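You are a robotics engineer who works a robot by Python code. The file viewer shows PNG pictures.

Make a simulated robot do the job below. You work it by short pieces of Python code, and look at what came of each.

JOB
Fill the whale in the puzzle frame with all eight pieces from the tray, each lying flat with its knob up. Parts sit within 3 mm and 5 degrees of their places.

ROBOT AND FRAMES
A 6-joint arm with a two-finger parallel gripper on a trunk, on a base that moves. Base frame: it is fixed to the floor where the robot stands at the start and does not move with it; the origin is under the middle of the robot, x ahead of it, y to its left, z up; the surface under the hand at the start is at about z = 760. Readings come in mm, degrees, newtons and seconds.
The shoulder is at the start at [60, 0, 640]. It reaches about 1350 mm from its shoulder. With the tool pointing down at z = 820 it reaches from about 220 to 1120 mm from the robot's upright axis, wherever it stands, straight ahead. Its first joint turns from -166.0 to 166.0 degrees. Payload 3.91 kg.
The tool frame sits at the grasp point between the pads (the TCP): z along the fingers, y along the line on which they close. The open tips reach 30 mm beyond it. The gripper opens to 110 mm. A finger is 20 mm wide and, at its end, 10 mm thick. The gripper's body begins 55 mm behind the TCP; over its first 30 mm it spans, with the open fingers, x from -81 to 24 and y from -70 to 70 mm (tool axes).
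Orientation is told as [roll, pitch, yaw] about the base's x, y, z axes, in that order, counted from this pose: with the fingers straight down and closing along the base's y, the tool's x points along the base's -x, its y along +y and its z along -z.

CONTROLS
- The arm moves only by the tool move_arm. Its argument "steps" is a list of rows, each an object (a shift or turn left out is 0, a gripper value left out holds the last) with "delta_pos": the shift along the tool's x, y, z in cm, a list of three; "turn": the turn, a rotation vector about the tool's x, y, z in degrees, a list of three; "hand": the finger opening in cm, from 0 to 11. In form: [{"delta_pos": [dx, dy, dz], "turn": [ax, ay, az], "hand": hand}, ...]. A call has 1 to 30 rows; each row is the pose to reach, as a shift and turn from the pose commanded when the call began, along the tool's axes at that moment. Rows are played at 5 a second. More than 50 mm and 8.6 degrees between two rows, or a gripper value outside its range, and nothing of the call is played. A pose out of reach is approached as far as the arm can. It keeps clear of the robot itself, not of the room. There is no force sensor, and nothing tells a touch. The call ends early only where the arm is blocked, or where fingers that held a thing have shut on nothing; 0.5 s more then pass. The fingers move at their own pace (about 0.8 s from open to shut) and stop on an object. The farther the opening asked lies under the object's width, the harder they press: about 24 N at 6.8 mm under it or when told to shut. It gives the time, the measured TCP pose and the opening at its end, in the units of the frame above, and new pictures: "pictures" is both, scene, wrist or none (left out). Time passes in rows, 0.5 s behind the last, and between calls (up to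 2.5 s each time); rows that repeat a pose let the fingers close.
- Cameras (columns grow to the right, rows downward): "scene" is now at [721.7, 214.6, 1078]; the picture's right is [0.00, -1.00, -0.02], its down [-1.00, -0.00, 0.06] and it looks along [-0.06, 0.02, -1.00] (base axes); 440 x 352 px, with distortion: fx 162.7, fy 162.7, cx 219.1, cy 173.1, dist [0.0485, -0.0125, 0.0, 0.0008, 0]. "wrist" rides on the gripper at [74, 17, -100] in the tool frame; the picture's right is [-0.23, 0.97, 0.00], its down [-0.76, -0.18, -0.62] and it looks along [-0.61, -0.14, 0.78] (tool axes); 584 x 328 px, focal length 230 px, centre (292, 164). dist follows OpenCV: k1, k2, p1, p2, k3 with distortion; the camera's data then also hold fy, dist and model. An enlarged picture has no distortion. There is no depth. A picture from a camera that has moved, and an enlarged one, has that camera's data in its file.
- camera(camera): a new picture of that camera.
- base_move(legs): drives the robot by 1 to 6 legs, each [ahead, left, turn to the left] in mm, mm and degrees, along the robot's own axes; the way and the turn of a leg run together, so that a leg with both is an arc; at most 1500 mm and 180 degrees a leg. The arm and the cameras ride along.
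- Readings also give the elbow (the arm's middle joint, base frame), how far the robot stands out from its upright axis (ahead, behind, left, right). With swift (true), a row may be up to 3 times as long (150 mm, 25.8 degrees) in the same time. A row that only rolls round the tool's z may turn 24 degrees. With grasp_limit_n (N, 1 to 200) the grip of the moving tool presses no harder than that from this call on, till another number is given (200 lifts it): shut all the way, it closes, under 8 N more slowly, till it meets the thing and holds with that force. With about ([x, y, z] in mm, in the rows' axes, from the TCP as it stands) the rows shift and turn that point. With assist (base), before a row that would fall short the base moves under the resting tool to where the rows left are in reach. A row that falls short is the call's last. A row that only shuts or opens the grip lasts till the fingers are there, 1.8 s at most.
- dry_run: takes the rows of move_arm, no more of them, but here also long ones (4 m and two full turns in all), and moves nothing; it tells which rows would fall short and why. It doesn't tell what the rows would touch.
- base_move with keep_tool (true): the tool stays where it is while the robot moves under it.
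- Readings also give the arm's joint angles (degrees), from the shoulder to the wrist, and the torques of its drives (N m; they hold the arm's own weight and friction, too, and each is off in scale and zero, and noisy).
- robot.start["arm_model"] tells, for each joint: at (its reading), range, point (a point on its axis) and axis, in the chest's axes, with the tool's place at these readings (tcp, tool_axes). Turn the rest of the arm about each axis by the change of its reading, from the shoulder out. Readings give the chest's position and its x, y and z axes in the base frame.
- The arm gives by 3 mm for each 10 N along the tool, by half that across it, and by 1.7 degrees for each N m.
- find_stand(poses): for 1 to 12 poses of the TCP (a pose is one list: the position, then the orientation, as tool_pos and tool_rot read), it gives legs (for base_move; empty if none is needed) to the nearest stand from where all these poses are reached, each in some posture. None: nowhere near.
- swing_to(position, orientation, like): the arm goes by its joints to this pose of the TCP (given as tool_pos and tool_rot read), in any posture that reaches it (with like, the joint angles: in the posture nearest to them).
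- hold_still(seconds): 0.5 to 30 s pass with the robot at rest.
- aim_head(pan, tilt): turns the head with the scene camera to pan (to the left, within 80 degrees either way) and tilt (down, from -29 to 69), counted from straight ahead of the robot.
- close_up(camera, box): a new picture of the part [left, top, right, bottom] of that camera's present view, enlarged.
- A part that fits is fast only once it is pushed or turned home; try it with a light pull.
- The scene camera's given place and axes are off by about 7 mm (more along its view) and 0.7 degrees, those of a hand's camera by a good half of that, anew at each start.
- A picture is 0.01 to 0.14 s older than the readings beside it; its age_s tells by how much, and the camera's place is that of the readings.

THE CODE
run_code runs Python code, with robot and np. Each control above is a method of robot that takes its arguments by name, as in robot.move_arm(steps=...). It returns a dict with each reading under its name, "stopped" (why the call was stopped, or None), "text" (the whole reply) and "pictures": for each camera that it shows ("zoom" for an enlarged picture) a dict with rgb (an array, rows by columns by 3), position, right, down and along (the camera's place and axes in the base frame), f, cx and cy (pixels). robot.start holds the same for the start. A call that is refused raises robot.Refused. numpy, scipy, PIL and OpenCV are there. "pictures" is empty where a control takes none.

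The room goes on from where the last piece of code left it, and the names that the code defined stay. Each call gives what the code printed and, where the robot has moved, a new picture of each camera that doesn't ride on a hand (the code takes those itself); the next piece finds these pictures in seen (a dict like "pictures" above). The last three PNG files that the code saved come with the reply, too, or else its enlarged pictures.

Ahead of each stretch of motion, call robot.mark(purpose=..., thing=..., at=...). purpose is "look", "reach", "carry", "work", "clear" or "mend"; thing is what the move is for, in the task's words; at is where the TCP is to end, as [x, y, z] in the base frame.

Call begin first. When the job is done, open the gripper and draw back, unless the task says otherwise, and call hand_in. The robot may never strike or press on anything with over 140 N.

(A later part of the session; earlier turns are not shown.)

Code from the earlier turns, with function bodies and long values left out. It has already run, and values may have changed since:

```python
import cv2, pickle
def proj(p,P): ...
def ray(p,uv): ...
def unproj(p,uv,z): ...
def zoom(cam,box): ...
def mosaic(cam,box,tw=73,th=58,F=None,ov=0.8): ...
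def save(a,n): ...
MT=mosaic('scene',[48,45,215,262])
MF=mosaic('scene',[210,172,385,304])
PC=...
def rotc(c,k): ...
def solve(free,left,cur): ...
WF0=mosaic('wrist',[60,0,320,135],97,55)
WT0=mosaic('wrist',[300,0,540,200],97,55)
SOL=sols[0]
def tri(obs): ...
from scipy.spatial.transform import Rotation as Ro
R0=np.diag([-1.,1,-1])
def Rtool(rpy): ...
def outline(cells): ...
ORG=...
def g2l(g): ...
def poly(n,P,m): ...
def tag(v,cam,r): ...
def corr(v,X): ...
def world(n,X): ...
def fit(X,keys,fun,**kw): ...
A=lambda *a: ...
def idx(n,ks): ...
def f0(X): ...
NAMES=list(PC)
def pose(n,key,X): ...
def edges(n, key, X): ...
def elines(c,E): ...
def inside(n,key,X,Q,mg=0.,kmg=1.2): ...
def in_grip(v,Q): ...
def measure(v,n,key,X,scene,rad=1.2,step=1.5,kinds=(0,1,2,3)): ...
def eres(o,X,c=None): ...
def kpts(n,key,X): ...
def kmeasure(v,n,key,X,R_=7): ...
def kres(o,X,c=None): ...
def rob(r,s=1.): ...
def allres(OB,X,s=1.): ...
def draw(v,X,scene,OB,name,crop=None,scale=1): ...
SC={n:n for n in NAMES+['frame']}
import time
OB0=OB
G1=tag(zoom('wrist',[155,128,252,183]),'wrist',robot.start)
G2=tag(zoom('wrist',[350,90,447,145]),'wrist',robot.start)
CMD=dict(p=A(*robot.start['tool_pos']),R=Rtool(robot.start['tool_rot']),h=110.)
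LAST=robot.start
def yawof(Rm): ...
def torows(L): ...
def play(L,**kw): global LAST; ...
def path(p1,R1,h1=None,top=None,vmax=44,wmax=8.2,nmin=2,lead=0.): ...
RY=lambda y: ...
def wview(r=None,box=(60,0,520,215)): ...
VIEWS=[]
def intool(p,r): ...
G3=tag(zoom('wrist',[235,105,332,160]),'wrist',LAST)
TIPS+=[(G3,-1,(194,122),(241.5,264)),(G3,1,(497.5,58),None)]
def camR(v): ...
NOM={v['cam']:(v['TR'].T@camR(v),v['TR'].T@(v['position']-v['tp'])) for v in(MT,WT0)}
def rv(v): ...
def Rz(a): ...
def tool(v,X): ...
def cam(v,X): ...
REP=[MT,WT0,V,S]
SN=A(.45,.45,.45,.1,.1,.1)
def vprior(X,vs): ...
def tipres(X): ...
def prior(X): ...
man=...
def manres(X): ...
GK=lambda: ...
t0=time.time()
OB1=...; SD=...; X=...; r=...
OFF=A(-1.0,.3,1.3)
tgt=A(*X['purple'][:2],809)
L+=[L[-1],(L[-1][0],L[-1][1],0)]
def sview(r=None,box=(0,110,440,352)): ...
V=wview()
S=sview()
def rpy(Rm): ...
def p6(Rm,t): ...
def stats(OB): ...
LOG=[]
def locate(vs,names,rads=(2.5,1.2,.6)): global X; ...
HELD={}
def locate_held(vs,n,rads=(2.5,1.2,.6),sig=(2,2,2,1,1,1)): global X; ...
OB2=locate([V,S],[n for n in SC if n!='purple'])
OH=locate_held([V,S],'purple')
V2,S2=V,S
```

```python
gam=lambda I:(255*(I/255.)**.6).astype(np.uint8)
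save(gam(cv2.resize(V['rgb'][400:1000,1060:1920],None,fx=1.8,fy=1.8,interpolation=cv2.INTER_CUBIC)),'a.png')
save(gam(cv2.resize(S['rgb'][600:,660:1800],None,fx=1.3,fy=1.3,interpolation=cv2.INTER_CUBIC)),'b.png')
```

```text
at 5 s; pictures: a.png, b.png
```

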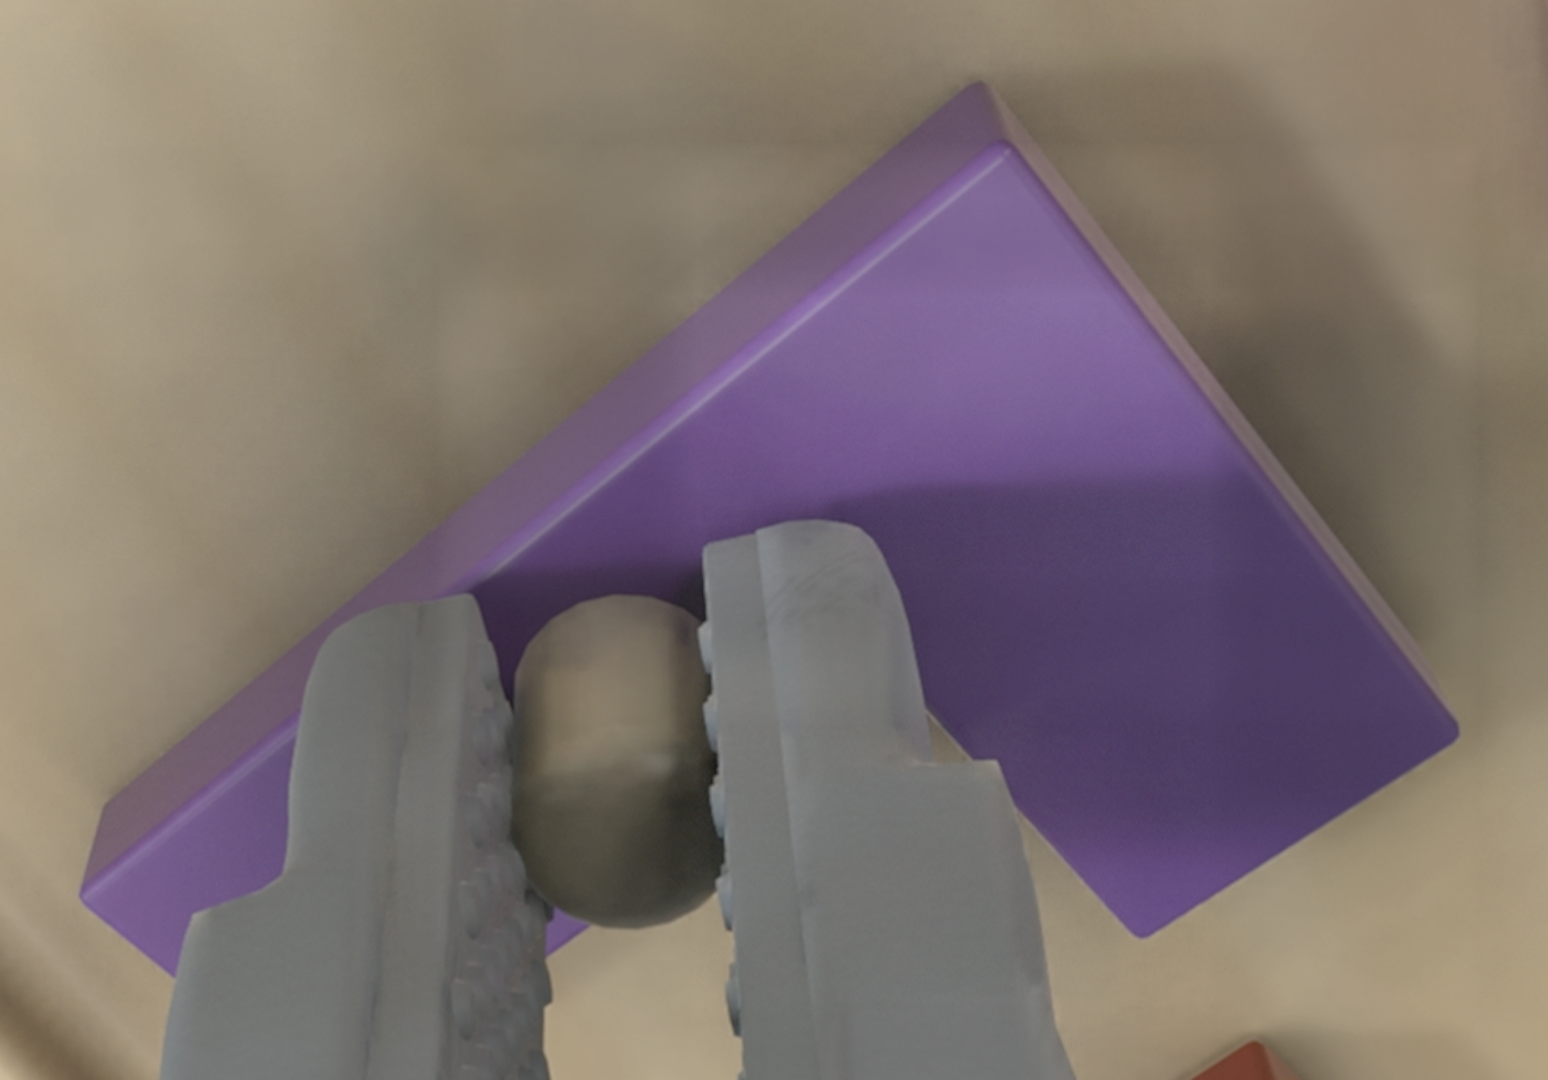

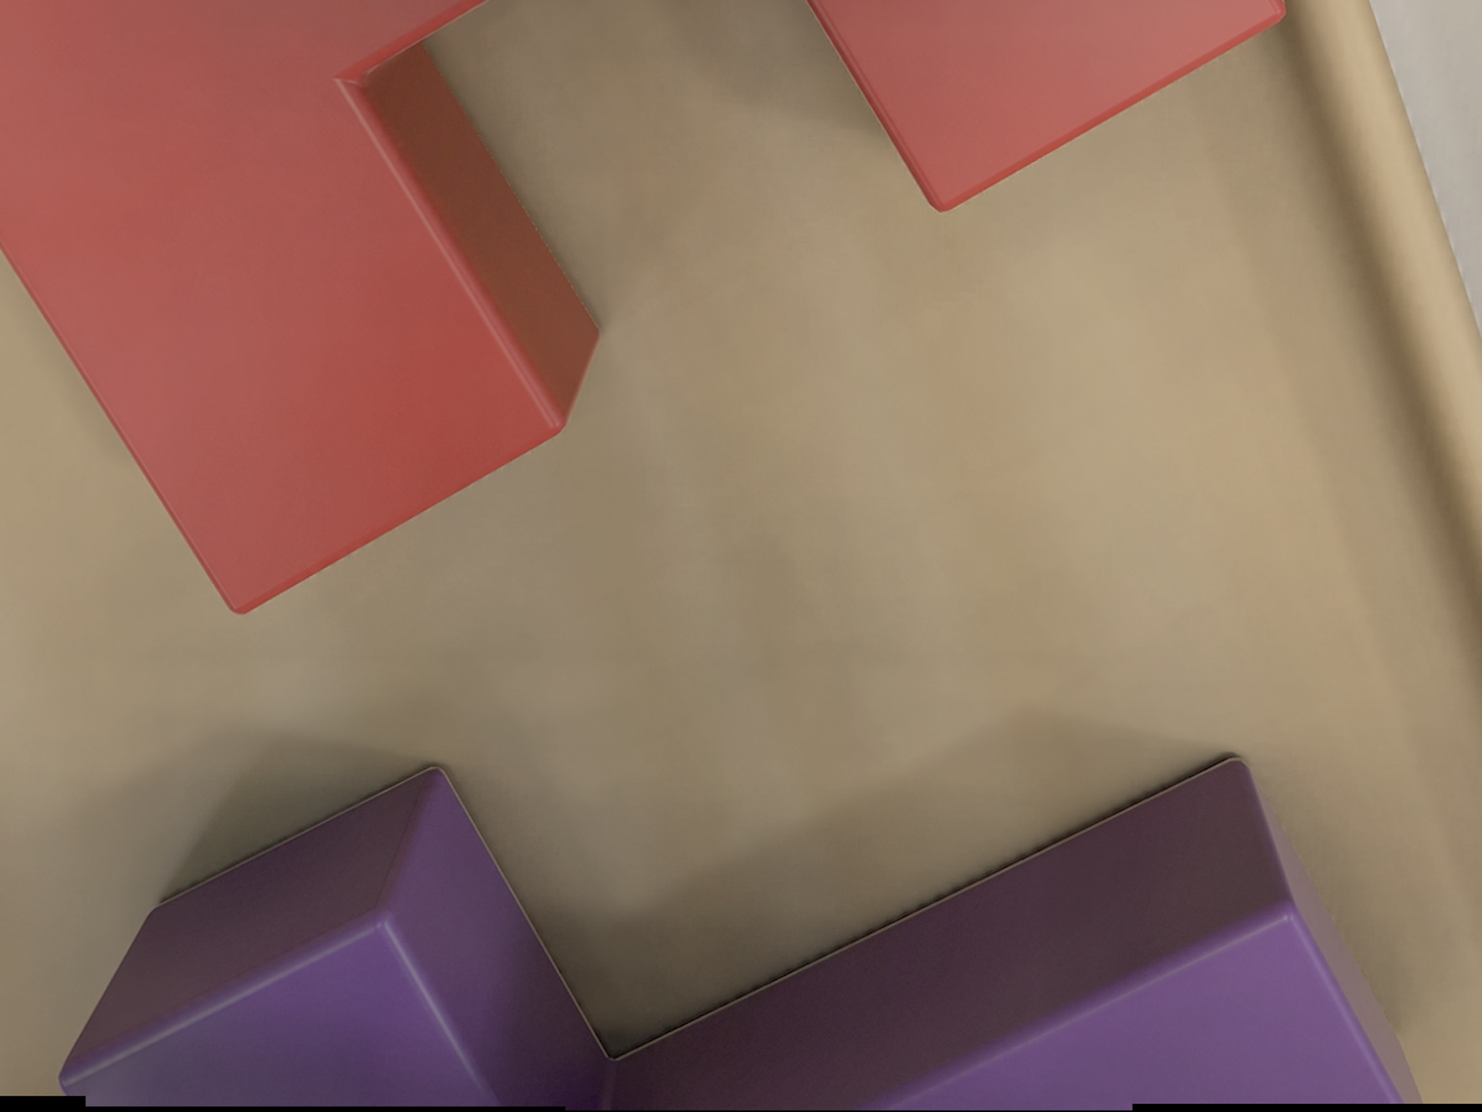

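```python
def in_grip(v,Q):
    Rt,t=tool(v,X);L=(Q-t)@Rt;x,y,z=L[...,0],np.abs(L[...,1]),L[...,2];h=v['gw']/2
    return ((np.abs(x)<11+np.clip(25-z,0,80)*.05)&(y>h-1)&(y<h+12+(z<17)*4+np.clip(12-z,0,60)*.15)&(z<31.5))|((z<-50)&(x>-85)&(x<28)&(y<80))
_measure=measure
def measure(v,n,key,X,scene,rad=1.2,step=1.5,kinds=(0,1,3)):
    o=_measure(v,n,key,X,scene,rad,step,tuple(k for k in kinds if k!=2))
    if o is None or n=='frame':return o
    c=cam(v,X);E=edges(n,key,X);w=c['position']-E[0];s=(w*E[2]).sum(1)/w[:,2]
    keep=~((E[4]==1)&(s<.22))[o['e']]
    if keep.sum()<3:return None
    for k in('e','uv','w','sc'):o[k]=o[k][keep]
    o['w']=o['w']*np.minimum(1,8/o['sc'])
    return o
_km=kmeasure
def kmeasure(v,n,key,X,R_=7):
    c=cam(v,X);Rp,tp=pose(n,key,X)
    if (tp-c['position'])@c['along']<30:return None
    try:o=_km(v,n,key,X,R_)
    except IndexError:return None
    if o is None:return None
    Q=unproj(c,o['uv'],tp[2]);d=c['position']-Q;d/=d[:,2:3]
    keep=~in_grip(v,Q[:,None]+d[:,None]*np.arange(0,100,1.)[None,:,None]).any(1)
    if keep.sum()<3:return None
    o['uv']=o['uv'][keep];o['nn']=o['nn'][keep];return o
V1=VIEWS[0];S1=REP[3];REP+=[V2,S2]
SC0={n:n for n in SC}
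X['h_purple']=p6(*pose('purple','purple',X))+[-.4,-1.3,0,0,0,0]
for it in range(2):
    OBG=[measure(v,n,n,X,SC0,rad=.7) for v in(MT,WT0) for n in NAMES]+[measure(v,'frame','frame',X,SC0,rad=.7) for v in(MF,WF0)]+[measure(v,n,n,X,SC0,rad=.6) for v in(V1,S1) for n in SC0]
    OBG+=[kmeasure(v,n,n,X,5) for v in(MT,WT0,V1,S1) for n in NAMES]
    OBG+=[measure(v,n,SC[n],X,SC,rad=1 if it==0 else .5) for v in(V2,S2) for n in SC]+[kmeasure(v,n,SC[n],X) for v in(V2,S2) for n in NAMES]
    OBG=[o for o in OBG if o]
    X,SD,r=fit(X,[k for k in GK() if k!='up'],lambda X:np.r_[prior(X),allres(OBG,X,2 if it==0 else 1)],max_nfev=8,x_scale='jac')
for k in SD:print(k,X[k],SD[k])
print(stats([o for o in OBG if o['v'] is V2 or o['v'] is S2]))
draw(V,X,SC,OBG,'a.png',crop=(900,0,2750,1200),scale=.8);draw(S,X,SC,OBG,'b.png',scale=.5)
```

```text
scene [  3.32  -5.09 -15.18   0.39  -0.06   0.05] [0.25 0.47 1.12 0.06 0.06 0.12]
wrist [-0.57  0.4  -6.19  0.01  0.11  0.02] [0.27 0.63 1.04 0.06 0.09 0.1 ]
P [26.03] [0.04]
m [0.3] [0.01]
g [0.39] [0.02]
zf [778.73] [1.18]
zp [774.61] [1.18]
orange [890.89 443.31   7.6 ] [0.66 0.67 0.21]
teal [785.11 439.64 -11.52] [0.59 0.49 0.14]
yellow [726.34 455.8   20.18] [0.59 0.43 0.15]
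green [639.29 474.6   -0.51] [0.61 0.4  0.17]
pink [604.03 386.07 -11.31] [0.49 0.35 0.15]
purple [628.9  305.28   8.44] [0.43 0.31 0.14]
red [730.98 294.17  10.95] [0.46 0.36 0.13]
blue [841.59 284.74  19.37] [0.53 0.53 0.14]
frame [585.92  75.43  -2.23] [0.63 0.44 0.13]
th [11.89] [0.17]
rr [0.95] [0.16]
kr [7.] [0.03]
kh [17.84] [0.44]
kf [2.72] [0.63]
dep [8.95] [0.07]
fo [26.01 26.04 26.   26.02] [0.05 0.05 0.08 0.09]
view0 [-0.35  0.02  0.17 -0.06  0.04 -0.01] [0.29 0.29 0.32 0.06 0.06 0.06]
view1 [-0.17 -0.52 -0.71  0.05 -0.05  0.02] [0.26 0.26 0.27 0.06 0.06 0.06]
rep_scene [-0.4  -0.35 -0.1  -0.08 -0.04 -0.01] [0.36 0.38 0.38 0.08 0.08 0.08]
rep_wrist [-0.45  0.89  0.15 -0.08 -0.04  0.01] [0.38 0.38 0.38 0.08 0.08 0.08]
tip [ 9.69  0.61 30.54] [0.13 0.22 0.96]
view2 [ 0.75  0.38  0.54 -0.01 -0.03  0.01] [0.27 0.27 0.29 0.06 0.06 0.06]
h_purple [628.48 303.72   8.45 774.52  -0.13  -0.07] [0.43 0.34 0.15 1.18 0.15 0.29]
[('w', 'yellow', 22, 100), ('w', 'pink', 76, 100), ('w', 'purple', 56, 100), ('w', 'red', 11, 100), ('w', 'frame', 208, 100), ('s', 'purple', 59, 86), ('s', 'red', 165, 94), ('s', 'frame', 37, 100), ('w', 'pink', 40, 97), ('w', 'purple', 12, 100), ('s', 'red', 40, 100)]
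at 5 s; pictures: a.png, b.png
```

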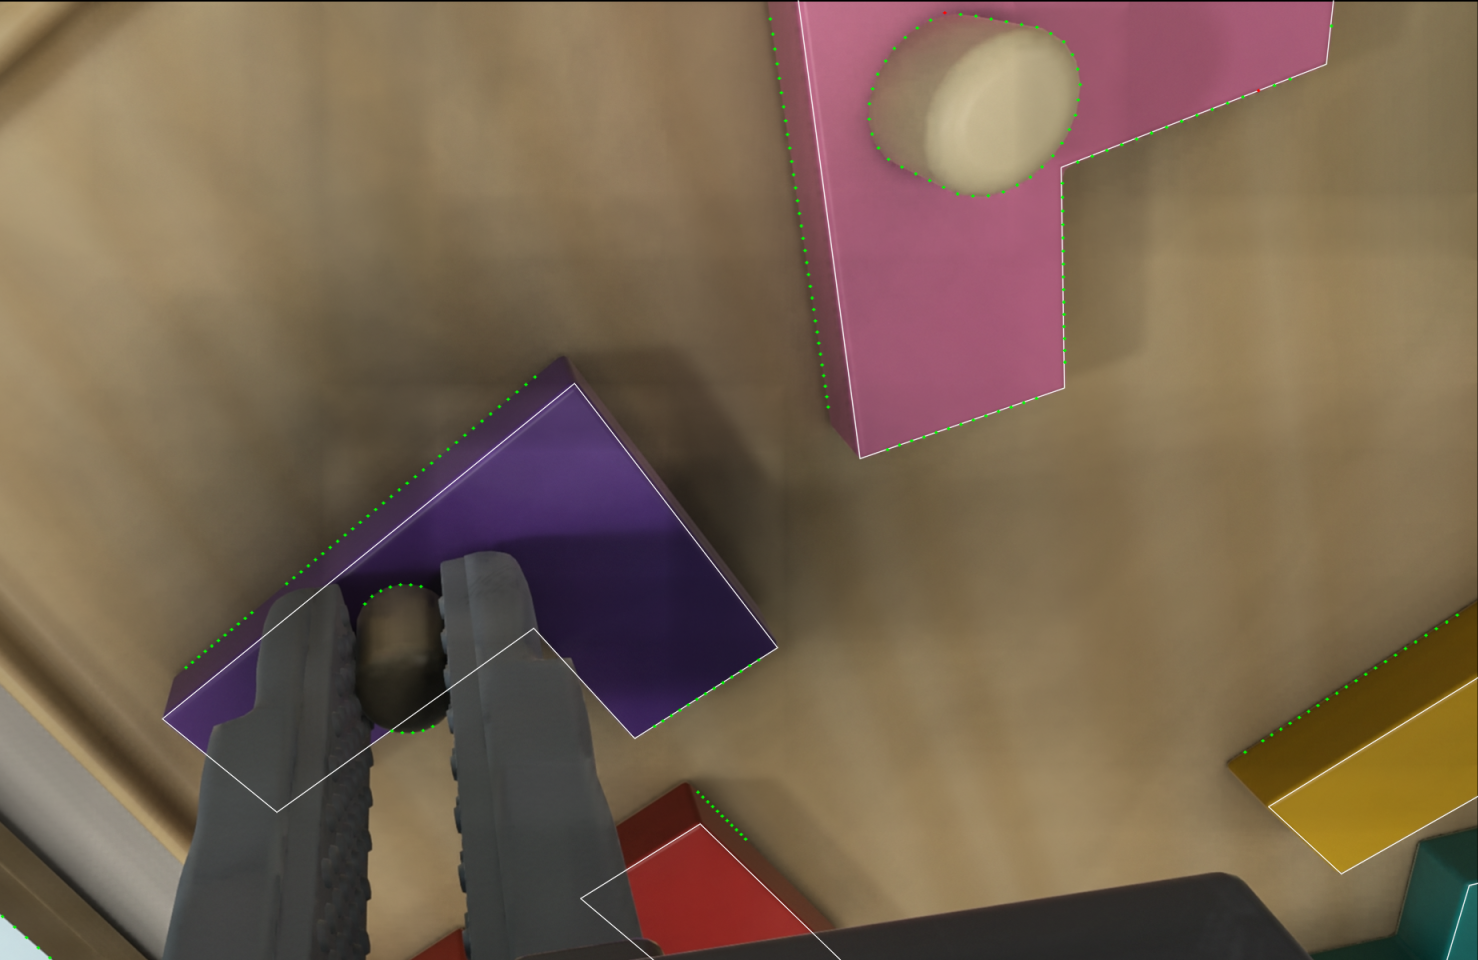

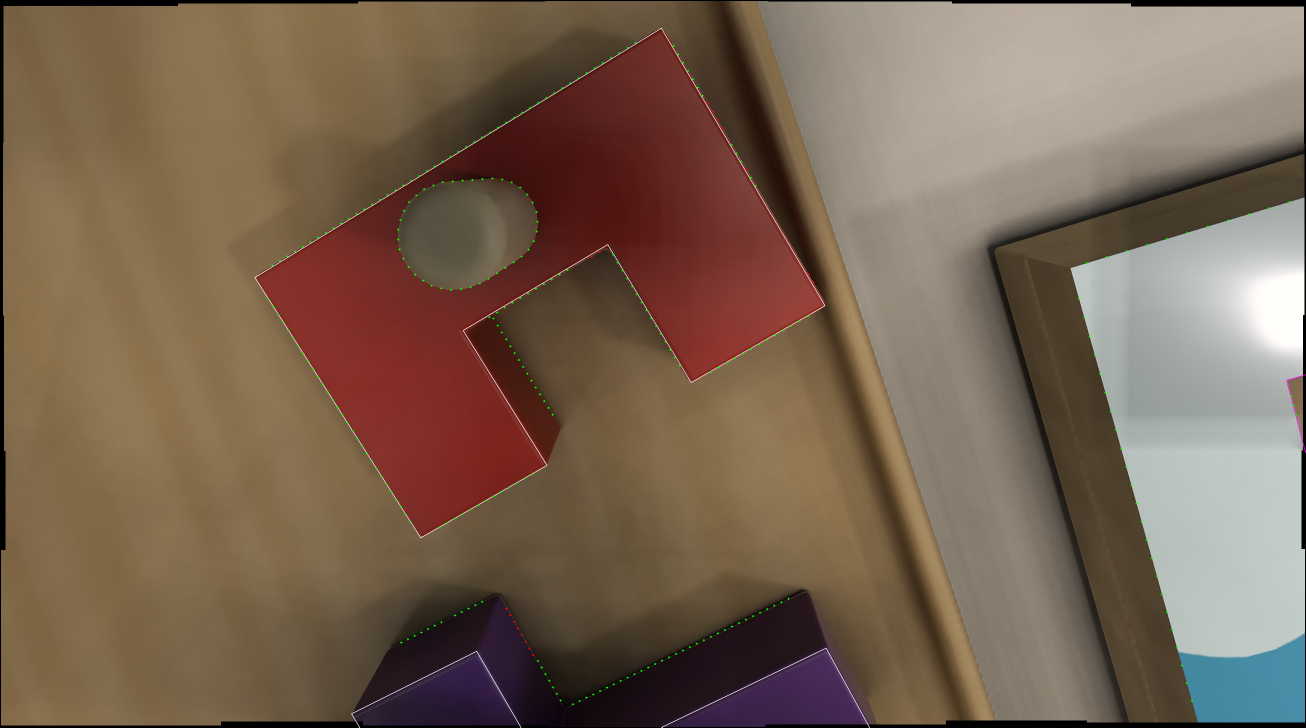

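```python
X['up']=X['th']-X['dep']
Rt,t=tool(V,X);Rp,tp=pose('purple','h_purple',X);HELD['purple']=(Rt.T@Rp,Rt.T@(tp-t));print(HELD['purple'][1])
OFF=t-CMD['p'];ROFF=Rt@CMD['R'].T;print(OFF)
FLIP={'orange':True}
def nominal(n):
    k,pl=SOL[n];g=A(*pl[0])+.5+A(*rotc(A(*ORG[n])-A(*PC[n][0])-.5,k))
    Rf,tf=pose('frame','frame',X);p=Rf@g2l((g-ORG['frame'])*X['P'][0])[0]+tf+[0,0,X['up'][0]]
    return Rz(X['frame'][2]+90*k+(180 if FLIP.get(n) else 0)),p
def hand_for(n,dz,bias=(0,0,0)):
    Rp,p=nominal(n);Rt=Rz(bias[2])@Rp@HELD[n][0].T;return p+Rz(X['frame'][2])@A(bias[0],bias[1],dz)-Rt@HELD[n][1],Rt
def dense(pl,st=3):
    return np.concatenate([np.linspace(a,b,int(np.linalg.norm(b-a)/st)+2) for a,b in zip(pl,np.roll(pl,-1,0))])
def clearance(L,n=None):
    from scipy.spatial import cKDTree
    ob=[]
    for m,k in SC.items():
        if m==n:continue
        Rm,t=pose(m,k,X)
        if m=='frame':
            E=edges(m,k,X);ob+=[dense(E[0][E[4]==0]),dense(E[0][E[4]==3])]
        else: ob+=[dense(poly(m,26,-.4))@Rm.T+t,kpts(m,k,X)[::4]]
    T=cKDTree(np.concatenate(ob));out=[];prev=(CMD['p'],CMD['R'],CMD['h'])
    for row in L:
        dm=1e9
        for s in(.25,.5,.75,1):
            p=prev[0]+(row[0]-prev[0])*s;Rm=prev[1]+(row[1]-prev[1])*s;h=max(row[2],13)/2
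            pts=[dense(A([10,q*h,30.5],[10,q*(h+11),30.5],[-10,q*(h+11),30.5],[-10,q*h,30.5])) for q in(-1,1)]
            if n:pts.append((dense(poly(n,26,-.4))-[0,0,12])@HELD[n][0].T+HELD[n][1])
            dm=min(dm,T.query(np.concatenate(pts)@Rm.T+p)[0].min())
        out.append((round(float(np.linalg.norm(row[0]-prev[0]))),round(float(yawof(row[1])-yawof(prev[1])),1),round(float(row[0][2])),round(float(dm),1)));prev=row
    print('step,turn,z,clear',out);return min(o[3] for o in out)
for n in NAMES:print(n,nominal(n)[1])
p,Rt=hand_for('purple',15)
L=path(p-OFF,ROFF.T@Rt,top=875,lead=.08)
cl=clearance(L,'purple');d=robot.dry_run(steps=torows(L));print(d['text'])
def locate_held(vs,n,rads=(1.5,.8,.5),sig=(2,2,2,1,1,1)):
    global X
    k='h_'+n;Rt,t=tool(vs[0],X)
    if n in HELD: X[k]=p6(Rt@HELD[n][0],t+Rt@HELD[n][1])
    else:
        Rp,tp=pose(n,n,X);l=Rt.T@(tp-t);l[1]=HELD['purple'][1][1];X[k]=p6(Rp,t+Rt@l)
    SC[n]=k;x0=X[k].copy()
    for rad in rads:
        OB=[o for o in[measure(v,n,k,X,SC,rad=rad,step=1) for v in vs]+[kmeasure(vs[0],n,k,X,int(4+rad*4))] if o]
        X,sd,r=fit(X,[k],lambda X:np.r_[(X[k]-x0)/sig,allres(OB,X,max(1,2*rad))],x_scale='jac')
    Rp,tp=pose(n,k,X);HELD[n]=(Rt.T@Rp,Rt.T@(tp-t))
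    print('piece x,y,yaw,z,tilts',X[k],'sd',sd[k],'change',X[k]-x0,'\n in hand',HELD[n][1],p6(R0@HELD[n][0],np.zeros(3))[[2,4,5]],stats(OB))
    return OB
def err(n):
    Rp,tp=pose(n,SC[n],X);Rn,tn=nominal(n);Rf=Rz(X['frame'][2])
    e=p6(Rf.T@Rp@Rn.T@Rf,Rf.T@(tp-tn));pl=poly(n,26,-.4)-[0,0,12];d=((pl@Rp.T+tp)-(pl@Rn.T+tn))@Rf
    print(n,'ERR dx,dy,dyaw,dz,tilts',e,'bottom corners min',d.min(0),'max',d.max(0));return e
if cl>4 and 'every row' in d['text']:
    robot.mark(purpose='carry',thing='purple piece',at=hand_for('purple',0)[0].tolist())
    play(L);V=wview();S=sview()
    OB=locate([V,S],['frame']);OH=locate_held([V,S],'purple',sig=(.5,.5,.5,.3,.5,.5));err('purple')
    draw(V,X,SC,OB+OH,'a.png',scale=.6);draw(S,X,SC,OB+OH,'b.png',scale=.5)
```

```text
[-1.13 -0.11 34.12]
[-2.72 -1.    0.94]
orange [575.45 140.95 781.67]
teal [594.88 -29.1  781.67]
yellow [583.9   23.42 781.67]
green [573.43  88.94 781.67]
pink [520.91  77.96 781.67]
purple [543.88  -1.07 781.67]
red [627.97 151.93 781.67]
blue [597.92  48.92 781.67]
step,turn,z,clear [(9, 0.0, 817, 18.6), (19, 0.0, 836, 18.2), (27, 2.7, 861, 28.9), (33, 7.5, 874, 48.2), (31, 7.8, 875, 49.7), (31, 7.8, 875, 50.0), (31, 7.8, 875, 50.0), (31, 7.8, 875, 50.0), (31, 7.8, 875, 50.0), (31, 7.8, 875, 50.0), (31, 7.8, 875, 50.4), (31, 7.8, 875, 50.4), (30, 6.2, 858, 33.1), (19, 0.3, 839, 14.4), (9, 0.0, 830, 5.3)]
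every row is in reach
t 7.1 stopped stopped in row 10: the held thing left the tool; the commanded pose is now the measured one cmd [546.06  -0.87 829.86] [-0.07  0.24 59.32] meas [569.7, 90.8, 874.0] [-0.2, 0.1, 34.9] grip 0.0 tq [-0.75, -24.03, 0.16, -17.8, -0.53, 0.18, 0.27]
time: 7.1
tool_pos: [569.7, 90.8, 874.0]
tool_rot: [-0.2, 0.1, 34.9]
grip_width: 0.0
joint angles: [-10.2, -5.7, 0.0, 116.6, -0.3, 69.0, -24.6]
joint torques: [-0.75, -24.03, 0.16, -17.8, -0.53, 0.18, 0.27]
elbow: [47.5, 1.0, 1233.4]
joints allow a turn about the tool's z of: [190.0, -140.0]
robot x, y, heading: [0.1, -1.0, -0.0]
stands out: [689.0, 305.0, 305.0, 305.0]
chest position: [62.0, 0.5, 638.9]
chest axes: [[1.0, 0.0001, -0.0024], [-0.0001, 1.0, -0.0002], [0.0024, 0.0002, 1.0]]
head pan, tilt: [1.3, 3.3]
stopped in row 10: the held thing left the tool; the commanded pose is now the measured one
hand [570.44  90.32 875.52] [ 0.01  0.03 34.83] sd [0.05 0.05 0.03 0.02 0.02 0.01] 
 minus cmd [24.38 91.2  45.67] [  0.08  -0.21 -24.49] minus readings [ 0.49 -0.79  0.3 ] [ 0.15 -0.07 -0.04] 
 [('w', 'frame', 674, 43), ('s', 'frame', 720, 86)]
piece x,y,yaw,z,tilts [571.41  90.54  63.19 841.34  -0.07  -0.25] sd [0.45 0.38 0.48 0.29 0.46 0.5 ] change [-0.01 -0.33  0.02 -0.06 -0.14  0.  ] 
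 in hand [-0.94 -0.38 34.18] [28.36 -0.21 -0.2 ] [('w', 'purple', 4, 25)]
purple ERR dx,dy,dyaw,dz,tilts [ 23.94  92.62 -24.58  59.67  -0.06  -0.25] bottom corners min [15.26 75.4  59.49] max [ 43.55 109.8   59.85]
at 7 s; pictures: scene, a.png, b.png
```

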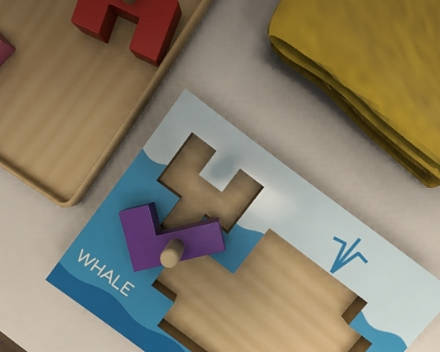

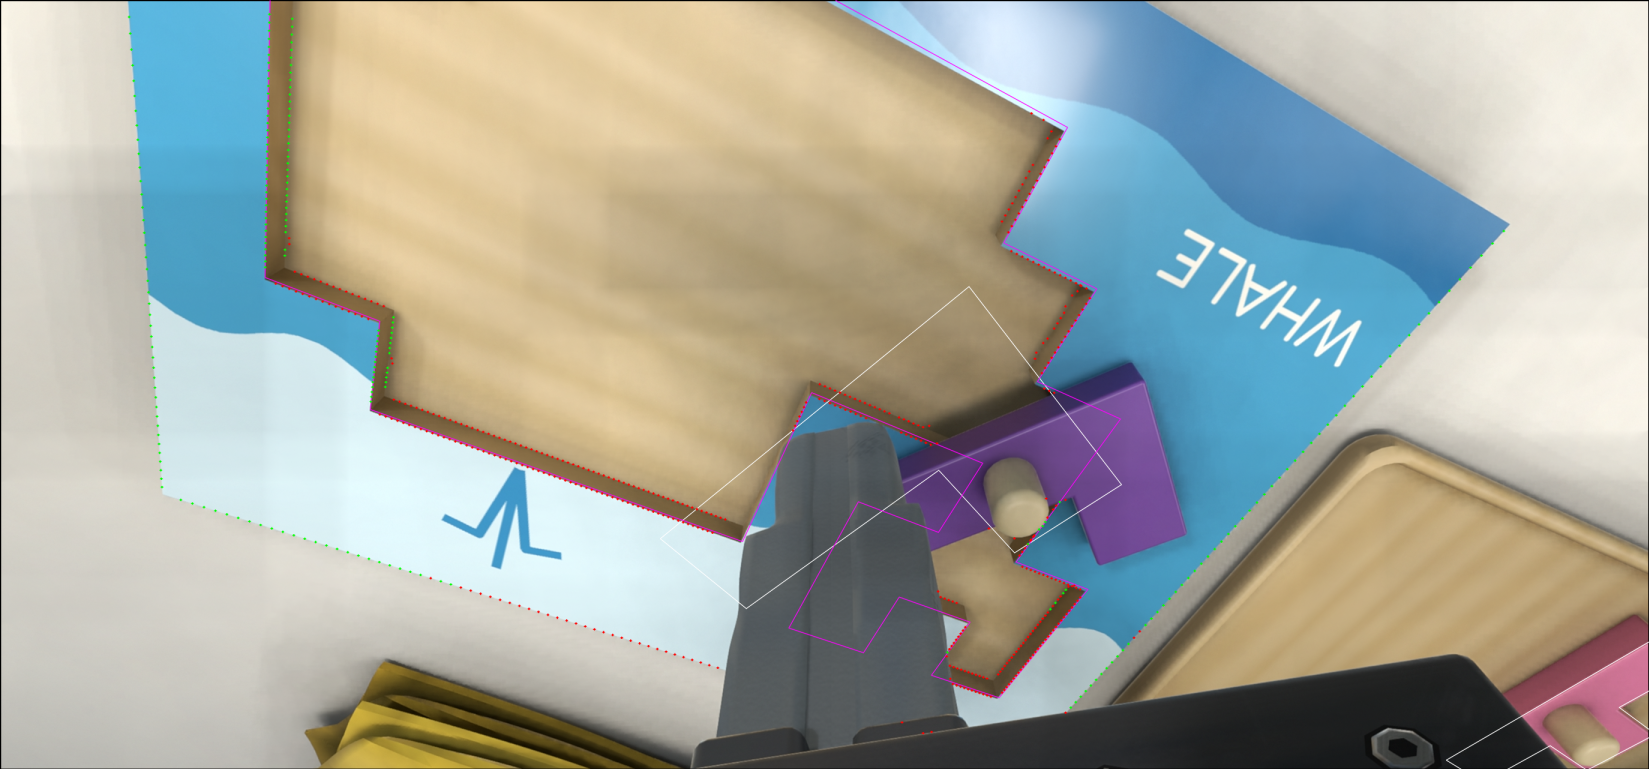

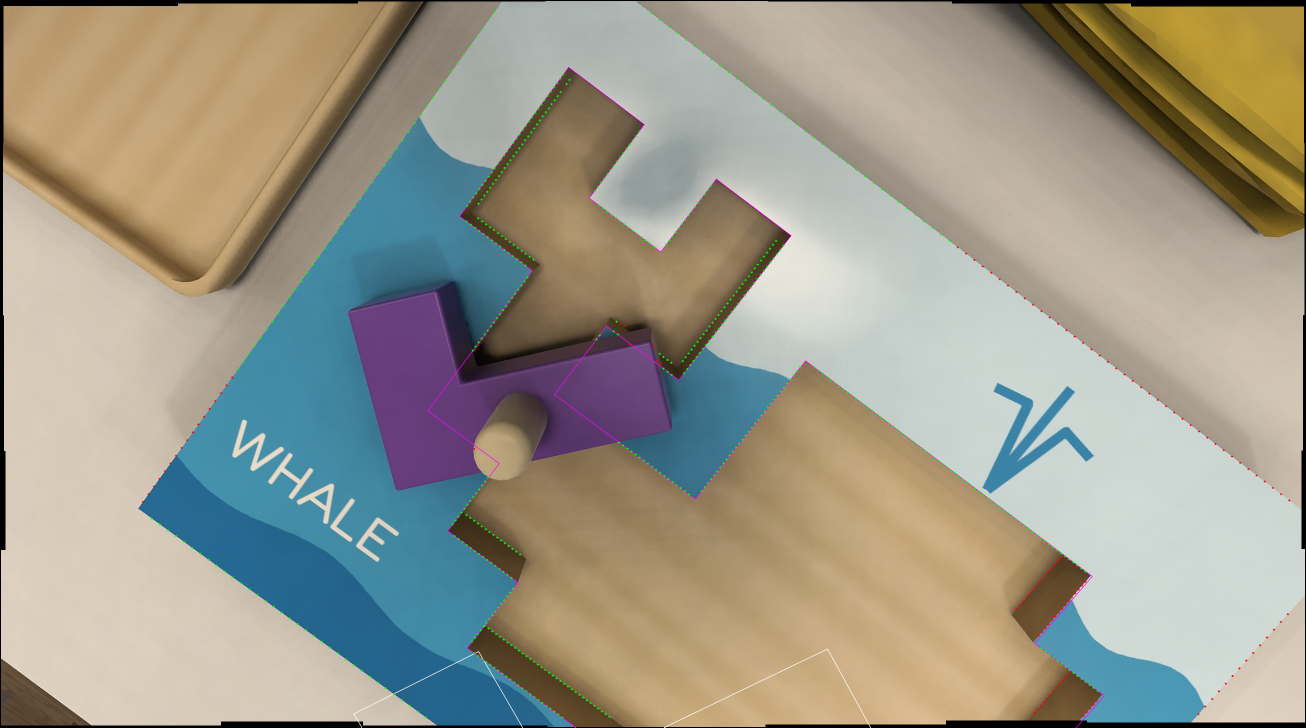

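```python
CMD.update(p=A(*LAST['tool_pos']),R=Rtool(LAST['tool_rot']),h=0.)
Vold,Sold=V,S
V=wview();S=sview(box=(0,0,440,352))
print(V['position'],Vold['position'],S['position'],Sold['position'])
del SC['purple']
OB=locate([V,S],['frame','red','pink'])
for v in(V,S):
    Y,sd,r=fit(X,[V['id']],lambda X:allres([o for o in OB if o['v'] is v and o['n']=='frame'],X,3),x_scale='jac');print(v['cam'],Y[V['id']],np.std(r.fun))
draw(V,X,SC,OB,'a.png',scale=.6);draw(S,X,SC,OB,'b.png',scale=.5)
```

```text
[500.2  62.9 973.8] [500.2  62.9 973.8] [653.7 152.5 905.8] [653.7 152.5 905.8]
hand [570.52  90.42 875.47] [ 0.    0.11 34.84] sd [0.04 0.04 0.03 0.01 0.02 0.01] 
 minus cmd [ 0.82 -0.38  1.47] [ 0.2   0.01 -0.06] minus readings [ 0.57 -0.69  0.24] [ 0.15  0.01 -0.03] 
 [('w', 'frame', 679, 34), ('w', 'pink', 23, 78), ('s', 'frame', 739, 84), ('s', 'red', 80, 90), ('s', 'pink', 24, 45)]
wrist [-0.28 -0.04  1.68  0.11 -0.04 -0.04] 0.22341216039054484
scene [ 0.77 -0.32  1.69  0.07  0.04 -0.01] 0.16271962079853844
at 7 s; pictures: a.png, b.png
```

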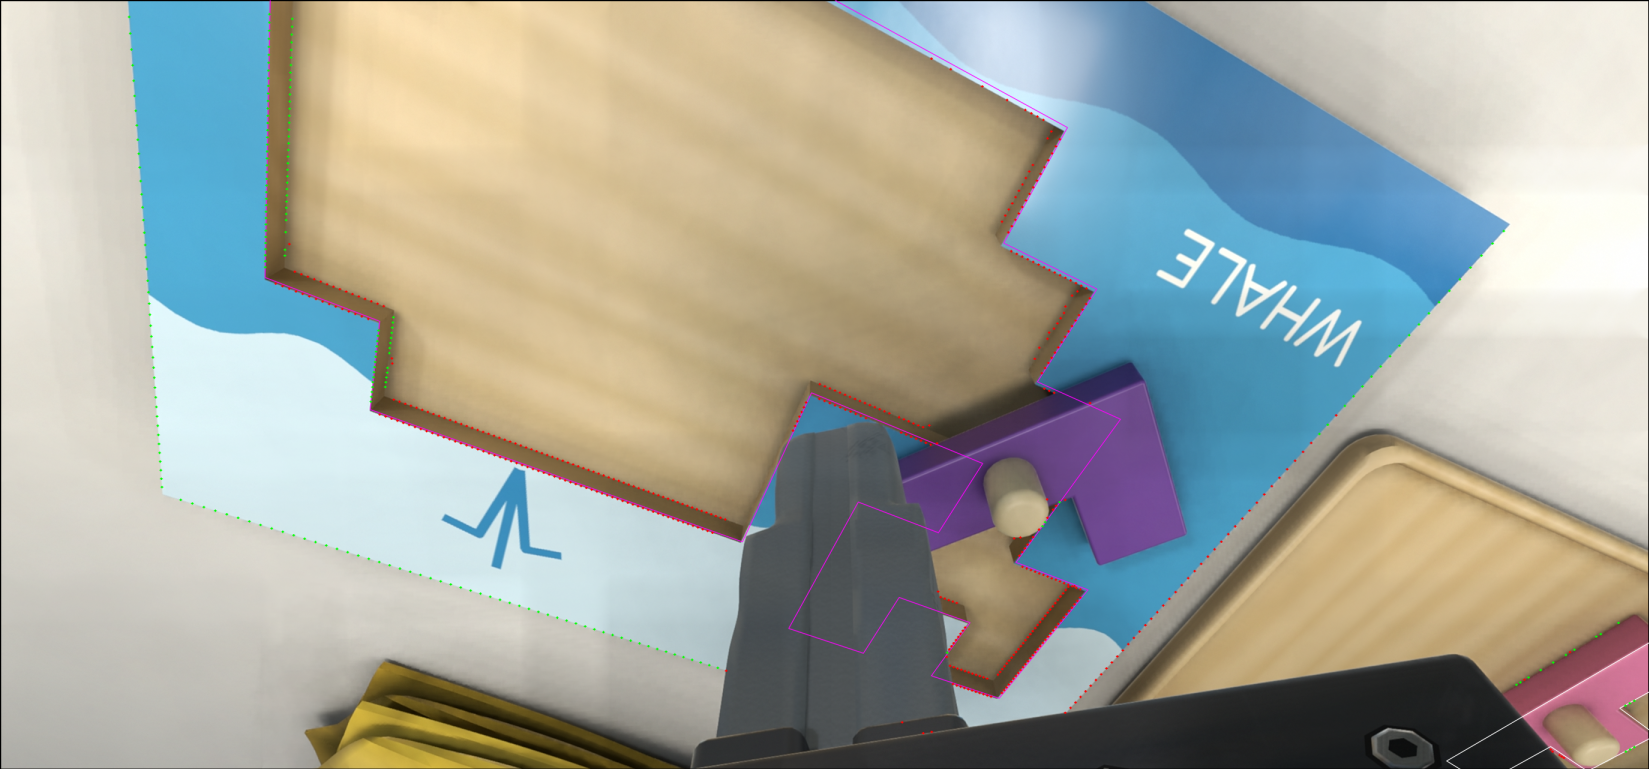

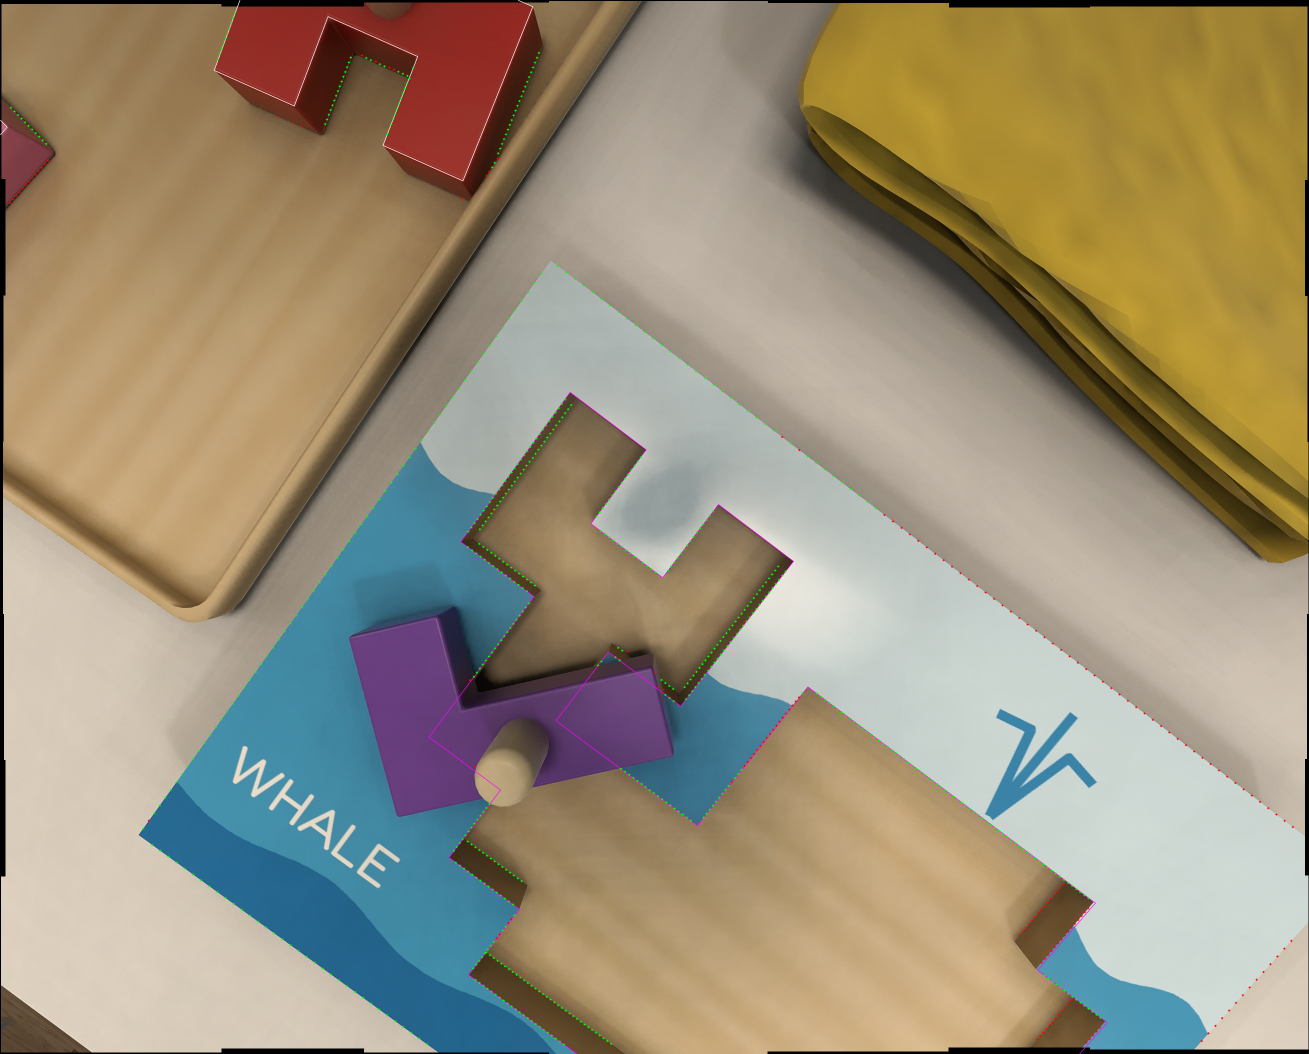

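```python
V3,S3=V,S;REP+=[V3,S3]
X['h_purple']=A(580,152,46,X['zf'][0]+11.9,0,0);SC['purple']='h_purple'
def init_from(n,k,lst,sig=(50,50,50,.5,.5,.5)):
    global X
    x0=X[k].copy()
    def f(X):
        Rp,tp=pose(n,k,X);W=poly(n,26,-.7)@Rp.T+tp
        return np.concatenate([(X[k]-x0)/sig]+[(proj(cam(v,X),W[idx(n,C)])-A(*C.values())/s).ravel()/4 for v,s,C in lst])
    X,_,r=fit(X,[k],f);print(X[k],np.abs(r.fun).max())
init_from('purple','h_purple',[(V,.6,{(0,2):(1143,381),(0,0):(1187,534),(1,0):(1099,565)}),(S,.5,{(0,0):(350,637),(0,2):(399,817),(3,2):(673,755)})])
OB3=[o for o in[measure(v,n,SC[n],X,SC,rad=1.3) for v in(V,S) for n in SC] if o]
Xb=dict(X)
X,SD,r=fit(X,[k for k in GK() if k not in('up','view3')],lambda X:np.r_[prior(X),allres([o for o in OBG if o['key']!='h_purple']+OB3,X,3)],max_nfev=10,x_scale='jac')
for k in SD:print(k,X[k],X[k]-Xb[k])
print(stats(OB3));print(stats([o for o in OBG if o['key']!='h_purple']))
```

```text
[585.04 144.57  48.28 790.59  -0.01   0.06] 1.146861114869921
scene [  3.68  -4.78 -15.7    0.4   -0.14   0.05] [ 0.36  0.31 -0.51  0.02 -0.08 -0.01]
wrist [-0.75  0.34 -6.79 -0.03  0.17  0.04] [-0.18 -0.06 -0.59 -0.04  0.05  0.02]
P [25.98] [-0.04]
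m [0.29] [-0.]
g [0.36] [-0.03]
zf [778.92] [0.19]
zp [774.91] [0.3]
orange [890.57 443.57   7.6 ] [-0.33  0.26  0.01]
teal [784.73 439.94 -11.53] [-0.38  0.3  -0.01]
yellow [725.87 456.01  20.19] [-0.47  0.21  0.01]
green [638.78 474.82  -0.44] [-0.51  0.22  0.07]
pink [603.55 386.23 -11.24] [-0.48  0.16  0.08]
purple [628.49 305.38   8.44] [-0.41  0.11 -0.  ]
red [730.5  294.26  10.97] [-0.48  0.09  0.02]
blue [841.17 284.86  19.37] [-0.42  0.11  0.  ]
frame [585.66  75.69  -2.24] [-0.27  0.26 -0.01]
th [11.98] [0.09]
rr [0.99] [0.04]
kr [7.02] [0.02]
kh [18.05] [0.2]
kf [3.21] [0.49]
dep [8.93] [-0.02]
fo [25.98 25.92 25.95 25.79] [-0.03 -0.12 -0.05 -0.22]
view0 [-0.64 -0.06 -0.3  -0.05  0.03 -0.01] [-0.29 -0.08 -0.47  0.01 -0.01  0.  ]
view1 [-0.28 -0.41 -0.94  0.05 -0.    0.04] [-0.11  0.11 -0.22 -0.01  0.05  0.02]
rep_scene [-0.54 -0.31 -0.53 -0.1  -0.04 -0.01] [-0.15  0.04 -0.43 -0.01 -0.    0.  ]
rep_wrist [-0.76  0.87 -0.35 -0.11 -0.05  0.03] [-0.31 -0.02 -0.5  -0.02 -0.01  0.03]
tip [ 9.74  0.76 30.57] [0.05 0.15 0.03]
view2 [ 0.62  0.49  0.31 -0.04  0.01  0.05] [-0.13  0.11 -0.23 -0.03  0.04  0.04]
h_purple [584.13 144.94  48.05 790.78   0.29   0.17] [-0.91  0.37 -0.23  0.19  0.29  0.12]
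view4 [ 0.18  0.17  0.92  0.08 -0.01 -0.06] [-0.63  0.55 -0.55 -0.08 -0.14  0.  ]
[('w', 'pink', 27, 33), ('w', 'frame', 716, 83), ('w', 'purple', 63, 87), ('s', 'pink', 23, 100), ('s', 'red', 82, 86), ('s', 'frame', 722, 85), ('s', 'purple', 109, 98)]
[('s', 'orange', 133, 100), ('s', 'teal', 165, 100), ('s', 'yellow', 86, 100), ('s', 'green', 125, 96), ('s', 'pink', 107, 99), ('s', 'purple', 87, 100), ('s', 'red', 124, 95), ('s', 'blue', 106, 100), ('w', 'teal', 108, 100), ('w', 'yellow', 144, 100), ('w', 'green', 99, 100), ('w', 'pink', 56, 100), ('w', 'purple', 115, 100), ('w', 'red', 150, 100), ('w', 'blue', 123, 100), ('s', 'frame', 1191, 100), ('w', 'frame', 840, 100), ('w', 'orange', 26, 100), ('w', 'teal', 82, 100), ('w', 'yellow', 86, 100), ('w', 'green', 29, 24), ('w', 'pink', 31, 80), ('w', 'purple', 89, 93), ('w', 'red', 86, 84), ('w', 'frame', 486, 100), ('s', 'teal', 43, 97), ('s', 'yellow', 56, 35), ('s', 'green', 61, 98), ('s', 'pink', 63, 92), ('s', 'purple', 107, 99), ('s', 'red', 179, 93), ('s', 'blue', 104, 92), ('s', 'frame', 275, 100), ('s', 'orange', 40, 100), ('s', 'teal', 40, 97), ('s', 'yellow', 38, 84), ('s', 'green', 39, 97), ('s', 'pink', 39, 94), ('s', 'purple', 39, 97), ('s', 'red', 39, 97), ('s', 'blue', 40, 100), ('w', 'teal', 40, 100), ('w', 'yellow', 40, 97), ('w', 'green', 40, 100), ('w', 'purple', 40, 100), ('w', 'red', 40, 100), ('w', 'blue', 40, 100), ('w', 'teal', 38, 97), ('w', 'purple', 38, 100), ('s', 'purple', 40, 82), ('s', 'red', 40, 100), ('w', 'yellow', 22, 100), ('w', 'pink', 76, 97), ('w', 'red', 11, 0), ('w', 'frame', 208, 100), ('s', 'red', 165, 85), ('s', 'frame', 37, 91), ('w', 'pink', 40, 70), ('s', 'red', 40, 100)]
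at 7 s; pictures: none, as the robot has not moved
```

```python
X=dict(Xb)
def cam(v,X):
    Rt,t=tool(v,X);Rn,tn=NOM[v['cam']];c=X[v['cam']]+X.get('d_'+v['cam']+v['id'],0);Rm=Rt@Rn@rv(c[3:])
    return dict(position=t+Rt@(tn+Rn@c[:3]),right=Rm[:,0],down=Rm[:,1],along=Rm[:,2],f=v['f'],cx=v['cx']-.5,cy=v['cy']-.5)
Y=dict(X);Y['P']=A(26.)
for k in('view0','view2','view4'):Y['d_scene'+k]=np.zeros(6)
OBa=[o for o in OBG if o['key']!='h_purple']+OB3
ks=[k for k in Y if not k.startswith('k_') and k not in('up','view3','P')]
for s_ in(4,1):
    Y,SD,r=fit(Y,ks,lambda X:np.r_[prior(X),np.concatenate([X[k]/A(2,2,2,.5,.5,.5) for k in X if k.startswith('d_')]),allres(OBa,X,s_)],max_nfev=7,x_scale='jac')
for k in SD:print(k,Y[k],SD[k])
X=Y;print(stats(OB3),np.std(r.fun))
for v in REP: print(v['cam'],v['id'],v['TR'].T@(v['position']-v['tp']),v.get('age_s'))
```

```text
scene [  3.31  -5.07 -15.23   0.34  -0.08   0.03] [0.21 0.34 1.06 0.06 0.05 0.09]
wrist [-0.51  0.32 -6.17 -0.03  0.12  0.  ] [0.23 0.62 0.93 0.05 0.07 0.07]
m [0.31] [0.01]
g [0.4] [0.02]
zf [778.7] [1.09]
zp [774.7] [1.1]
orange [890.71 443.28   7.61] [0.5  0.42 0.19]
teal [784.99 439.56 -11.49] [0.48 0.3  0.11]
yellow [726.23 455.67  20.21] [0.49 0.26 0.11]
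green [639.22 474.41  -0.49] [0.52 0.24 0.14]
pink [604.09 385.88 -11.27] [0.41 0.25 0.12]
purple [628.97 305.2    8.48] [0.34 0.23 0.1 ]
red [730.98 294.18  11.  ] [0.33 0.24 0.1 ]
blue [841.5  284.83  19.4 ] [0.34 0.35 0.1 ]
frame [586.19  75.5   -2.2 ] [0.34 0.25 0.08]
th [11.87] [0.16]
rr [0.94] [0.16]
kr [7.] [0.03]
kh [17.88] [0.44]
kf [2.85] [0.64]
dep [8.95] [0.05]
fo [26.03 26.   26.01 25.97] [0.03 0.03 0.05 0.04]
view0 [-0.4  -0.03 -0.06 -0.05  0.04  0.01] [0.24 0.23 0.23 0.05 0.05 0.05]
view1 [-0.13 -0.62 -0.89  0.05 -0.08  0.04] [0.24 0.23 0.23 0.05 0.05 0.05]
rep_scene [-0.4  -0.18 -0.23 -0.06 -0.02 -0.  ] [0.31 0.32 0.33 0.07 0.07 0.07]
rep_wrist [-0.64  1.07 -0.11 -0.07 -0.03  0.04] [0.32 0.33 0.32 0.07 0.07 0.07]
tip [ 9.69  0.59 30.5 ] [0.12 0.18 0.96]
view2 [ 0.82  0.21  0.45 -0.   -0.05  0.02] [0.24 0.23 0.23 0.05 0.06 0.05]
h_purple [584.65 144.8   48.14 790.58   0.22   0.05] [0.31 0.26 0.13 1.1  0.19 0.23]
view4 [ 0.17 -0.05  1.54  0.11  0.06 -0.02] [0.27 0.28 0.23 0.05 0.06 0.05]
d_sceneview0 [ 0.08 -0.21  0.03  0.03  0.01  0.01] [0.15 0.21 0.08 0.04 0.03 0.02]
d_sceneview2 [-0.1   0.07  0.03  0.01 -0.01 -0.01] [0.13 0.16 0.1  0.1  0.06 0.04]
d_sceneview4 [ 0.54 -0.52  0.05  0.04  0.07 -0.01] [0.11 0.13 0.07 0.04 0.03 0.02]
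[('w', 'pink', 27, 85), ('w', 'frame', 716, 97), ('w', 'purple', 63, 100), ('s', 'pink', 23, 100), ('s', 'red', 82, 89), ('s', 'frame', 722, 99), ('s', 'purple', 109, 100)] 0.1550910172098703
scene view0 [-103.5     2.55  -30.2 ] None
wrist view0 [ 74.5   15.67 -97.87] None
wrist view1 [ 73.99  16.62 -96.84] None
scene view1 [-103.9     1.49  -29.66] None
wrist view2 [ 73.45  17.46 -98.44] None
scene view2 [-104.53    2.68  -31.07] None
wrist view4 [ 73.14  16.53 -99.73] None
scene view4 [-104.14    2.43  -31.99] None
at 7 s; pictures: none, as the robot has not moved
```

```python
X['up']=X['th']-X['dep']
DS=A(.7,.7,.3,.06,.06,.04)
def locate(vs,names,rads=(2.5,1.2,.6)):
    global X,OFF,ROFF
    k=vs[0]['id'];X[k]=np.zeros(6);kd='d_scene'+k;X[kd]=np.zeros(6)
    X,_,_=fit(X,[k],lambda X:vprior(X,vs))
    rd=tool(vs[0],X)
    for rad in rads:
        OB=[o for o in[measure(v,n,SC[n],X,SC,rad=rad) for v in vs for n in names]+([kmeasure(v,n,SC[n],X) for v in vs for n in names if n!='frame'] if rad<2 else []) if o]
        X,sd,r=fit(X,[k,kd],lambda X:np.r_[vprior(X,vs)*.7,X[kd]/DS,allres(OB,X,max(1,2*rad))],x_scale='jac')
    Rt,t=tool(vs[0],X)
    print('hand',t,rpy(Rt),'sd',sd[k],'dscene',X[kd],'\n minus cmd',t-CMD['p'],rpy(Rt)-rpy(CMD['R']),'minus readings',t-rd[1],rpy(Rt)-rpy(rd[0]),'\n',stats(OB))
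    LOG.append((CMD['p'].copy(),rpy(CMD['R']),t,rpy(Rt)));OFF=t-CMD['p'];ROFF=Rt@CMD['R'].T
    return OB
_play=play
def play(L,**kw):
    r=_play(L,**kw)
    if r['stopped']:
        CMD.update(p=A(*r['tool_pos']),R=Rtool(r['tool_rot']));raise RuntimeError('stopped')
    return r
Rt,t=tool(V3,X);CMD.update(p=t,R=Rt,h=0.);OFF=np.zeros(3);ROFF=np.eye(3);LOG=[]
Rp,tp=pose('purple','h_purple',X);tgt=tp+[0,0,32.7];p0=CMD['p']
L=[(A(*(p0+(tgt-p0)*s)[:2],z),RY(35),32) for s,z in((.15,875),(.5,872),(.85,865),(1,854),(1,841),(1,830),(1,tgt[2]+1.5),(1,tgt[2]),(1,tgt[2]))]
L+=[(L[-1][0],L[-1][1],0)]
clearance(L[:-1])
robot.mark(purpose='mend',thing='purple piece',at=tgt.tolist())
play(L);V=wview();S=sview()
OB=locate([V,S],['frame'])
def guess_held(n,V):
    Rt,t=tool(V,X);Rp,tp=pose(n,SC[n],X);l=Rt.T@(tp-t);print('knob was at',l);l[1]=-.1;HELD[n]=(Rt.T@Rp,l)
guess_held('purple',V)
OH=locate_held([V,S],'purple',sig=(1,.3,1,.3,.4,.4))
draw(V,X,SC,OB+OH,'a.png',scale=.6);draw(S,X,SC,OB+OH,'b.png',scale=.4)
```

```text
step,turn,z,clear [(8, 0.1, 875, 42.2), (20, 0.0, 872, 33.8), (21, 0.0, 865, 26.8), (14, 0.0, 854, 18.6), (13, 0.0, 841, 10.0), (11, 0.0, 830, 8.9), (5, 0.0, 825, 3.7), (2, 0.0, 823, 2.3), (0, 0.0, 823, 2.3)]
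t 9.4 stopped None cmd [584.65 144.8  823.28] [ 0.  0. 35.] meas [584.4, 144.7, 822.8] [-0.2, 0.2, 34.9] grip 12.9 tq [-0.72, -27.78, 0.0, -17.45, -0.47, 0.16, 0.19]
hand [585.1  144.   822.47] [-0.12  0.25 34.89] sd [0.04 0.04 0.04 0.03 0.03 0.02] dscene [ 0.65 -0.67  0.02  0.01 -0.01 -0.01] 
 minus cmd [ 0.45 -0.8  -0.82] [-0.12  0.25 -0.11] minus readings [ 0.14 -0.39 -0.36] [ 0.01 -0.    0.  ] 
 [('w', 'frame', 363, 100), ('s', 'frame', 327, 100)]
knob was at [-0.23  0.98 31.88]
piece x,y,yaw,z,tilts [585.49 144.35  48.4  790.66  -0.13  -0.15] sd [0.04 0.03 0.08 0.06 0.14 0.24] change [ 0.23  0.43  0.27  0.08 -0.35 -0.2 ] 
 in hand [-0.66  0.12 31.8 ] [13.52 -0.07 -0.3 ] [('w', 'purple', 134, 100), ('s', 'purple', 94, 74), ('w', 'purple', 12, 100)]
at 9 s; pictures: scene, a.png, b.png
```

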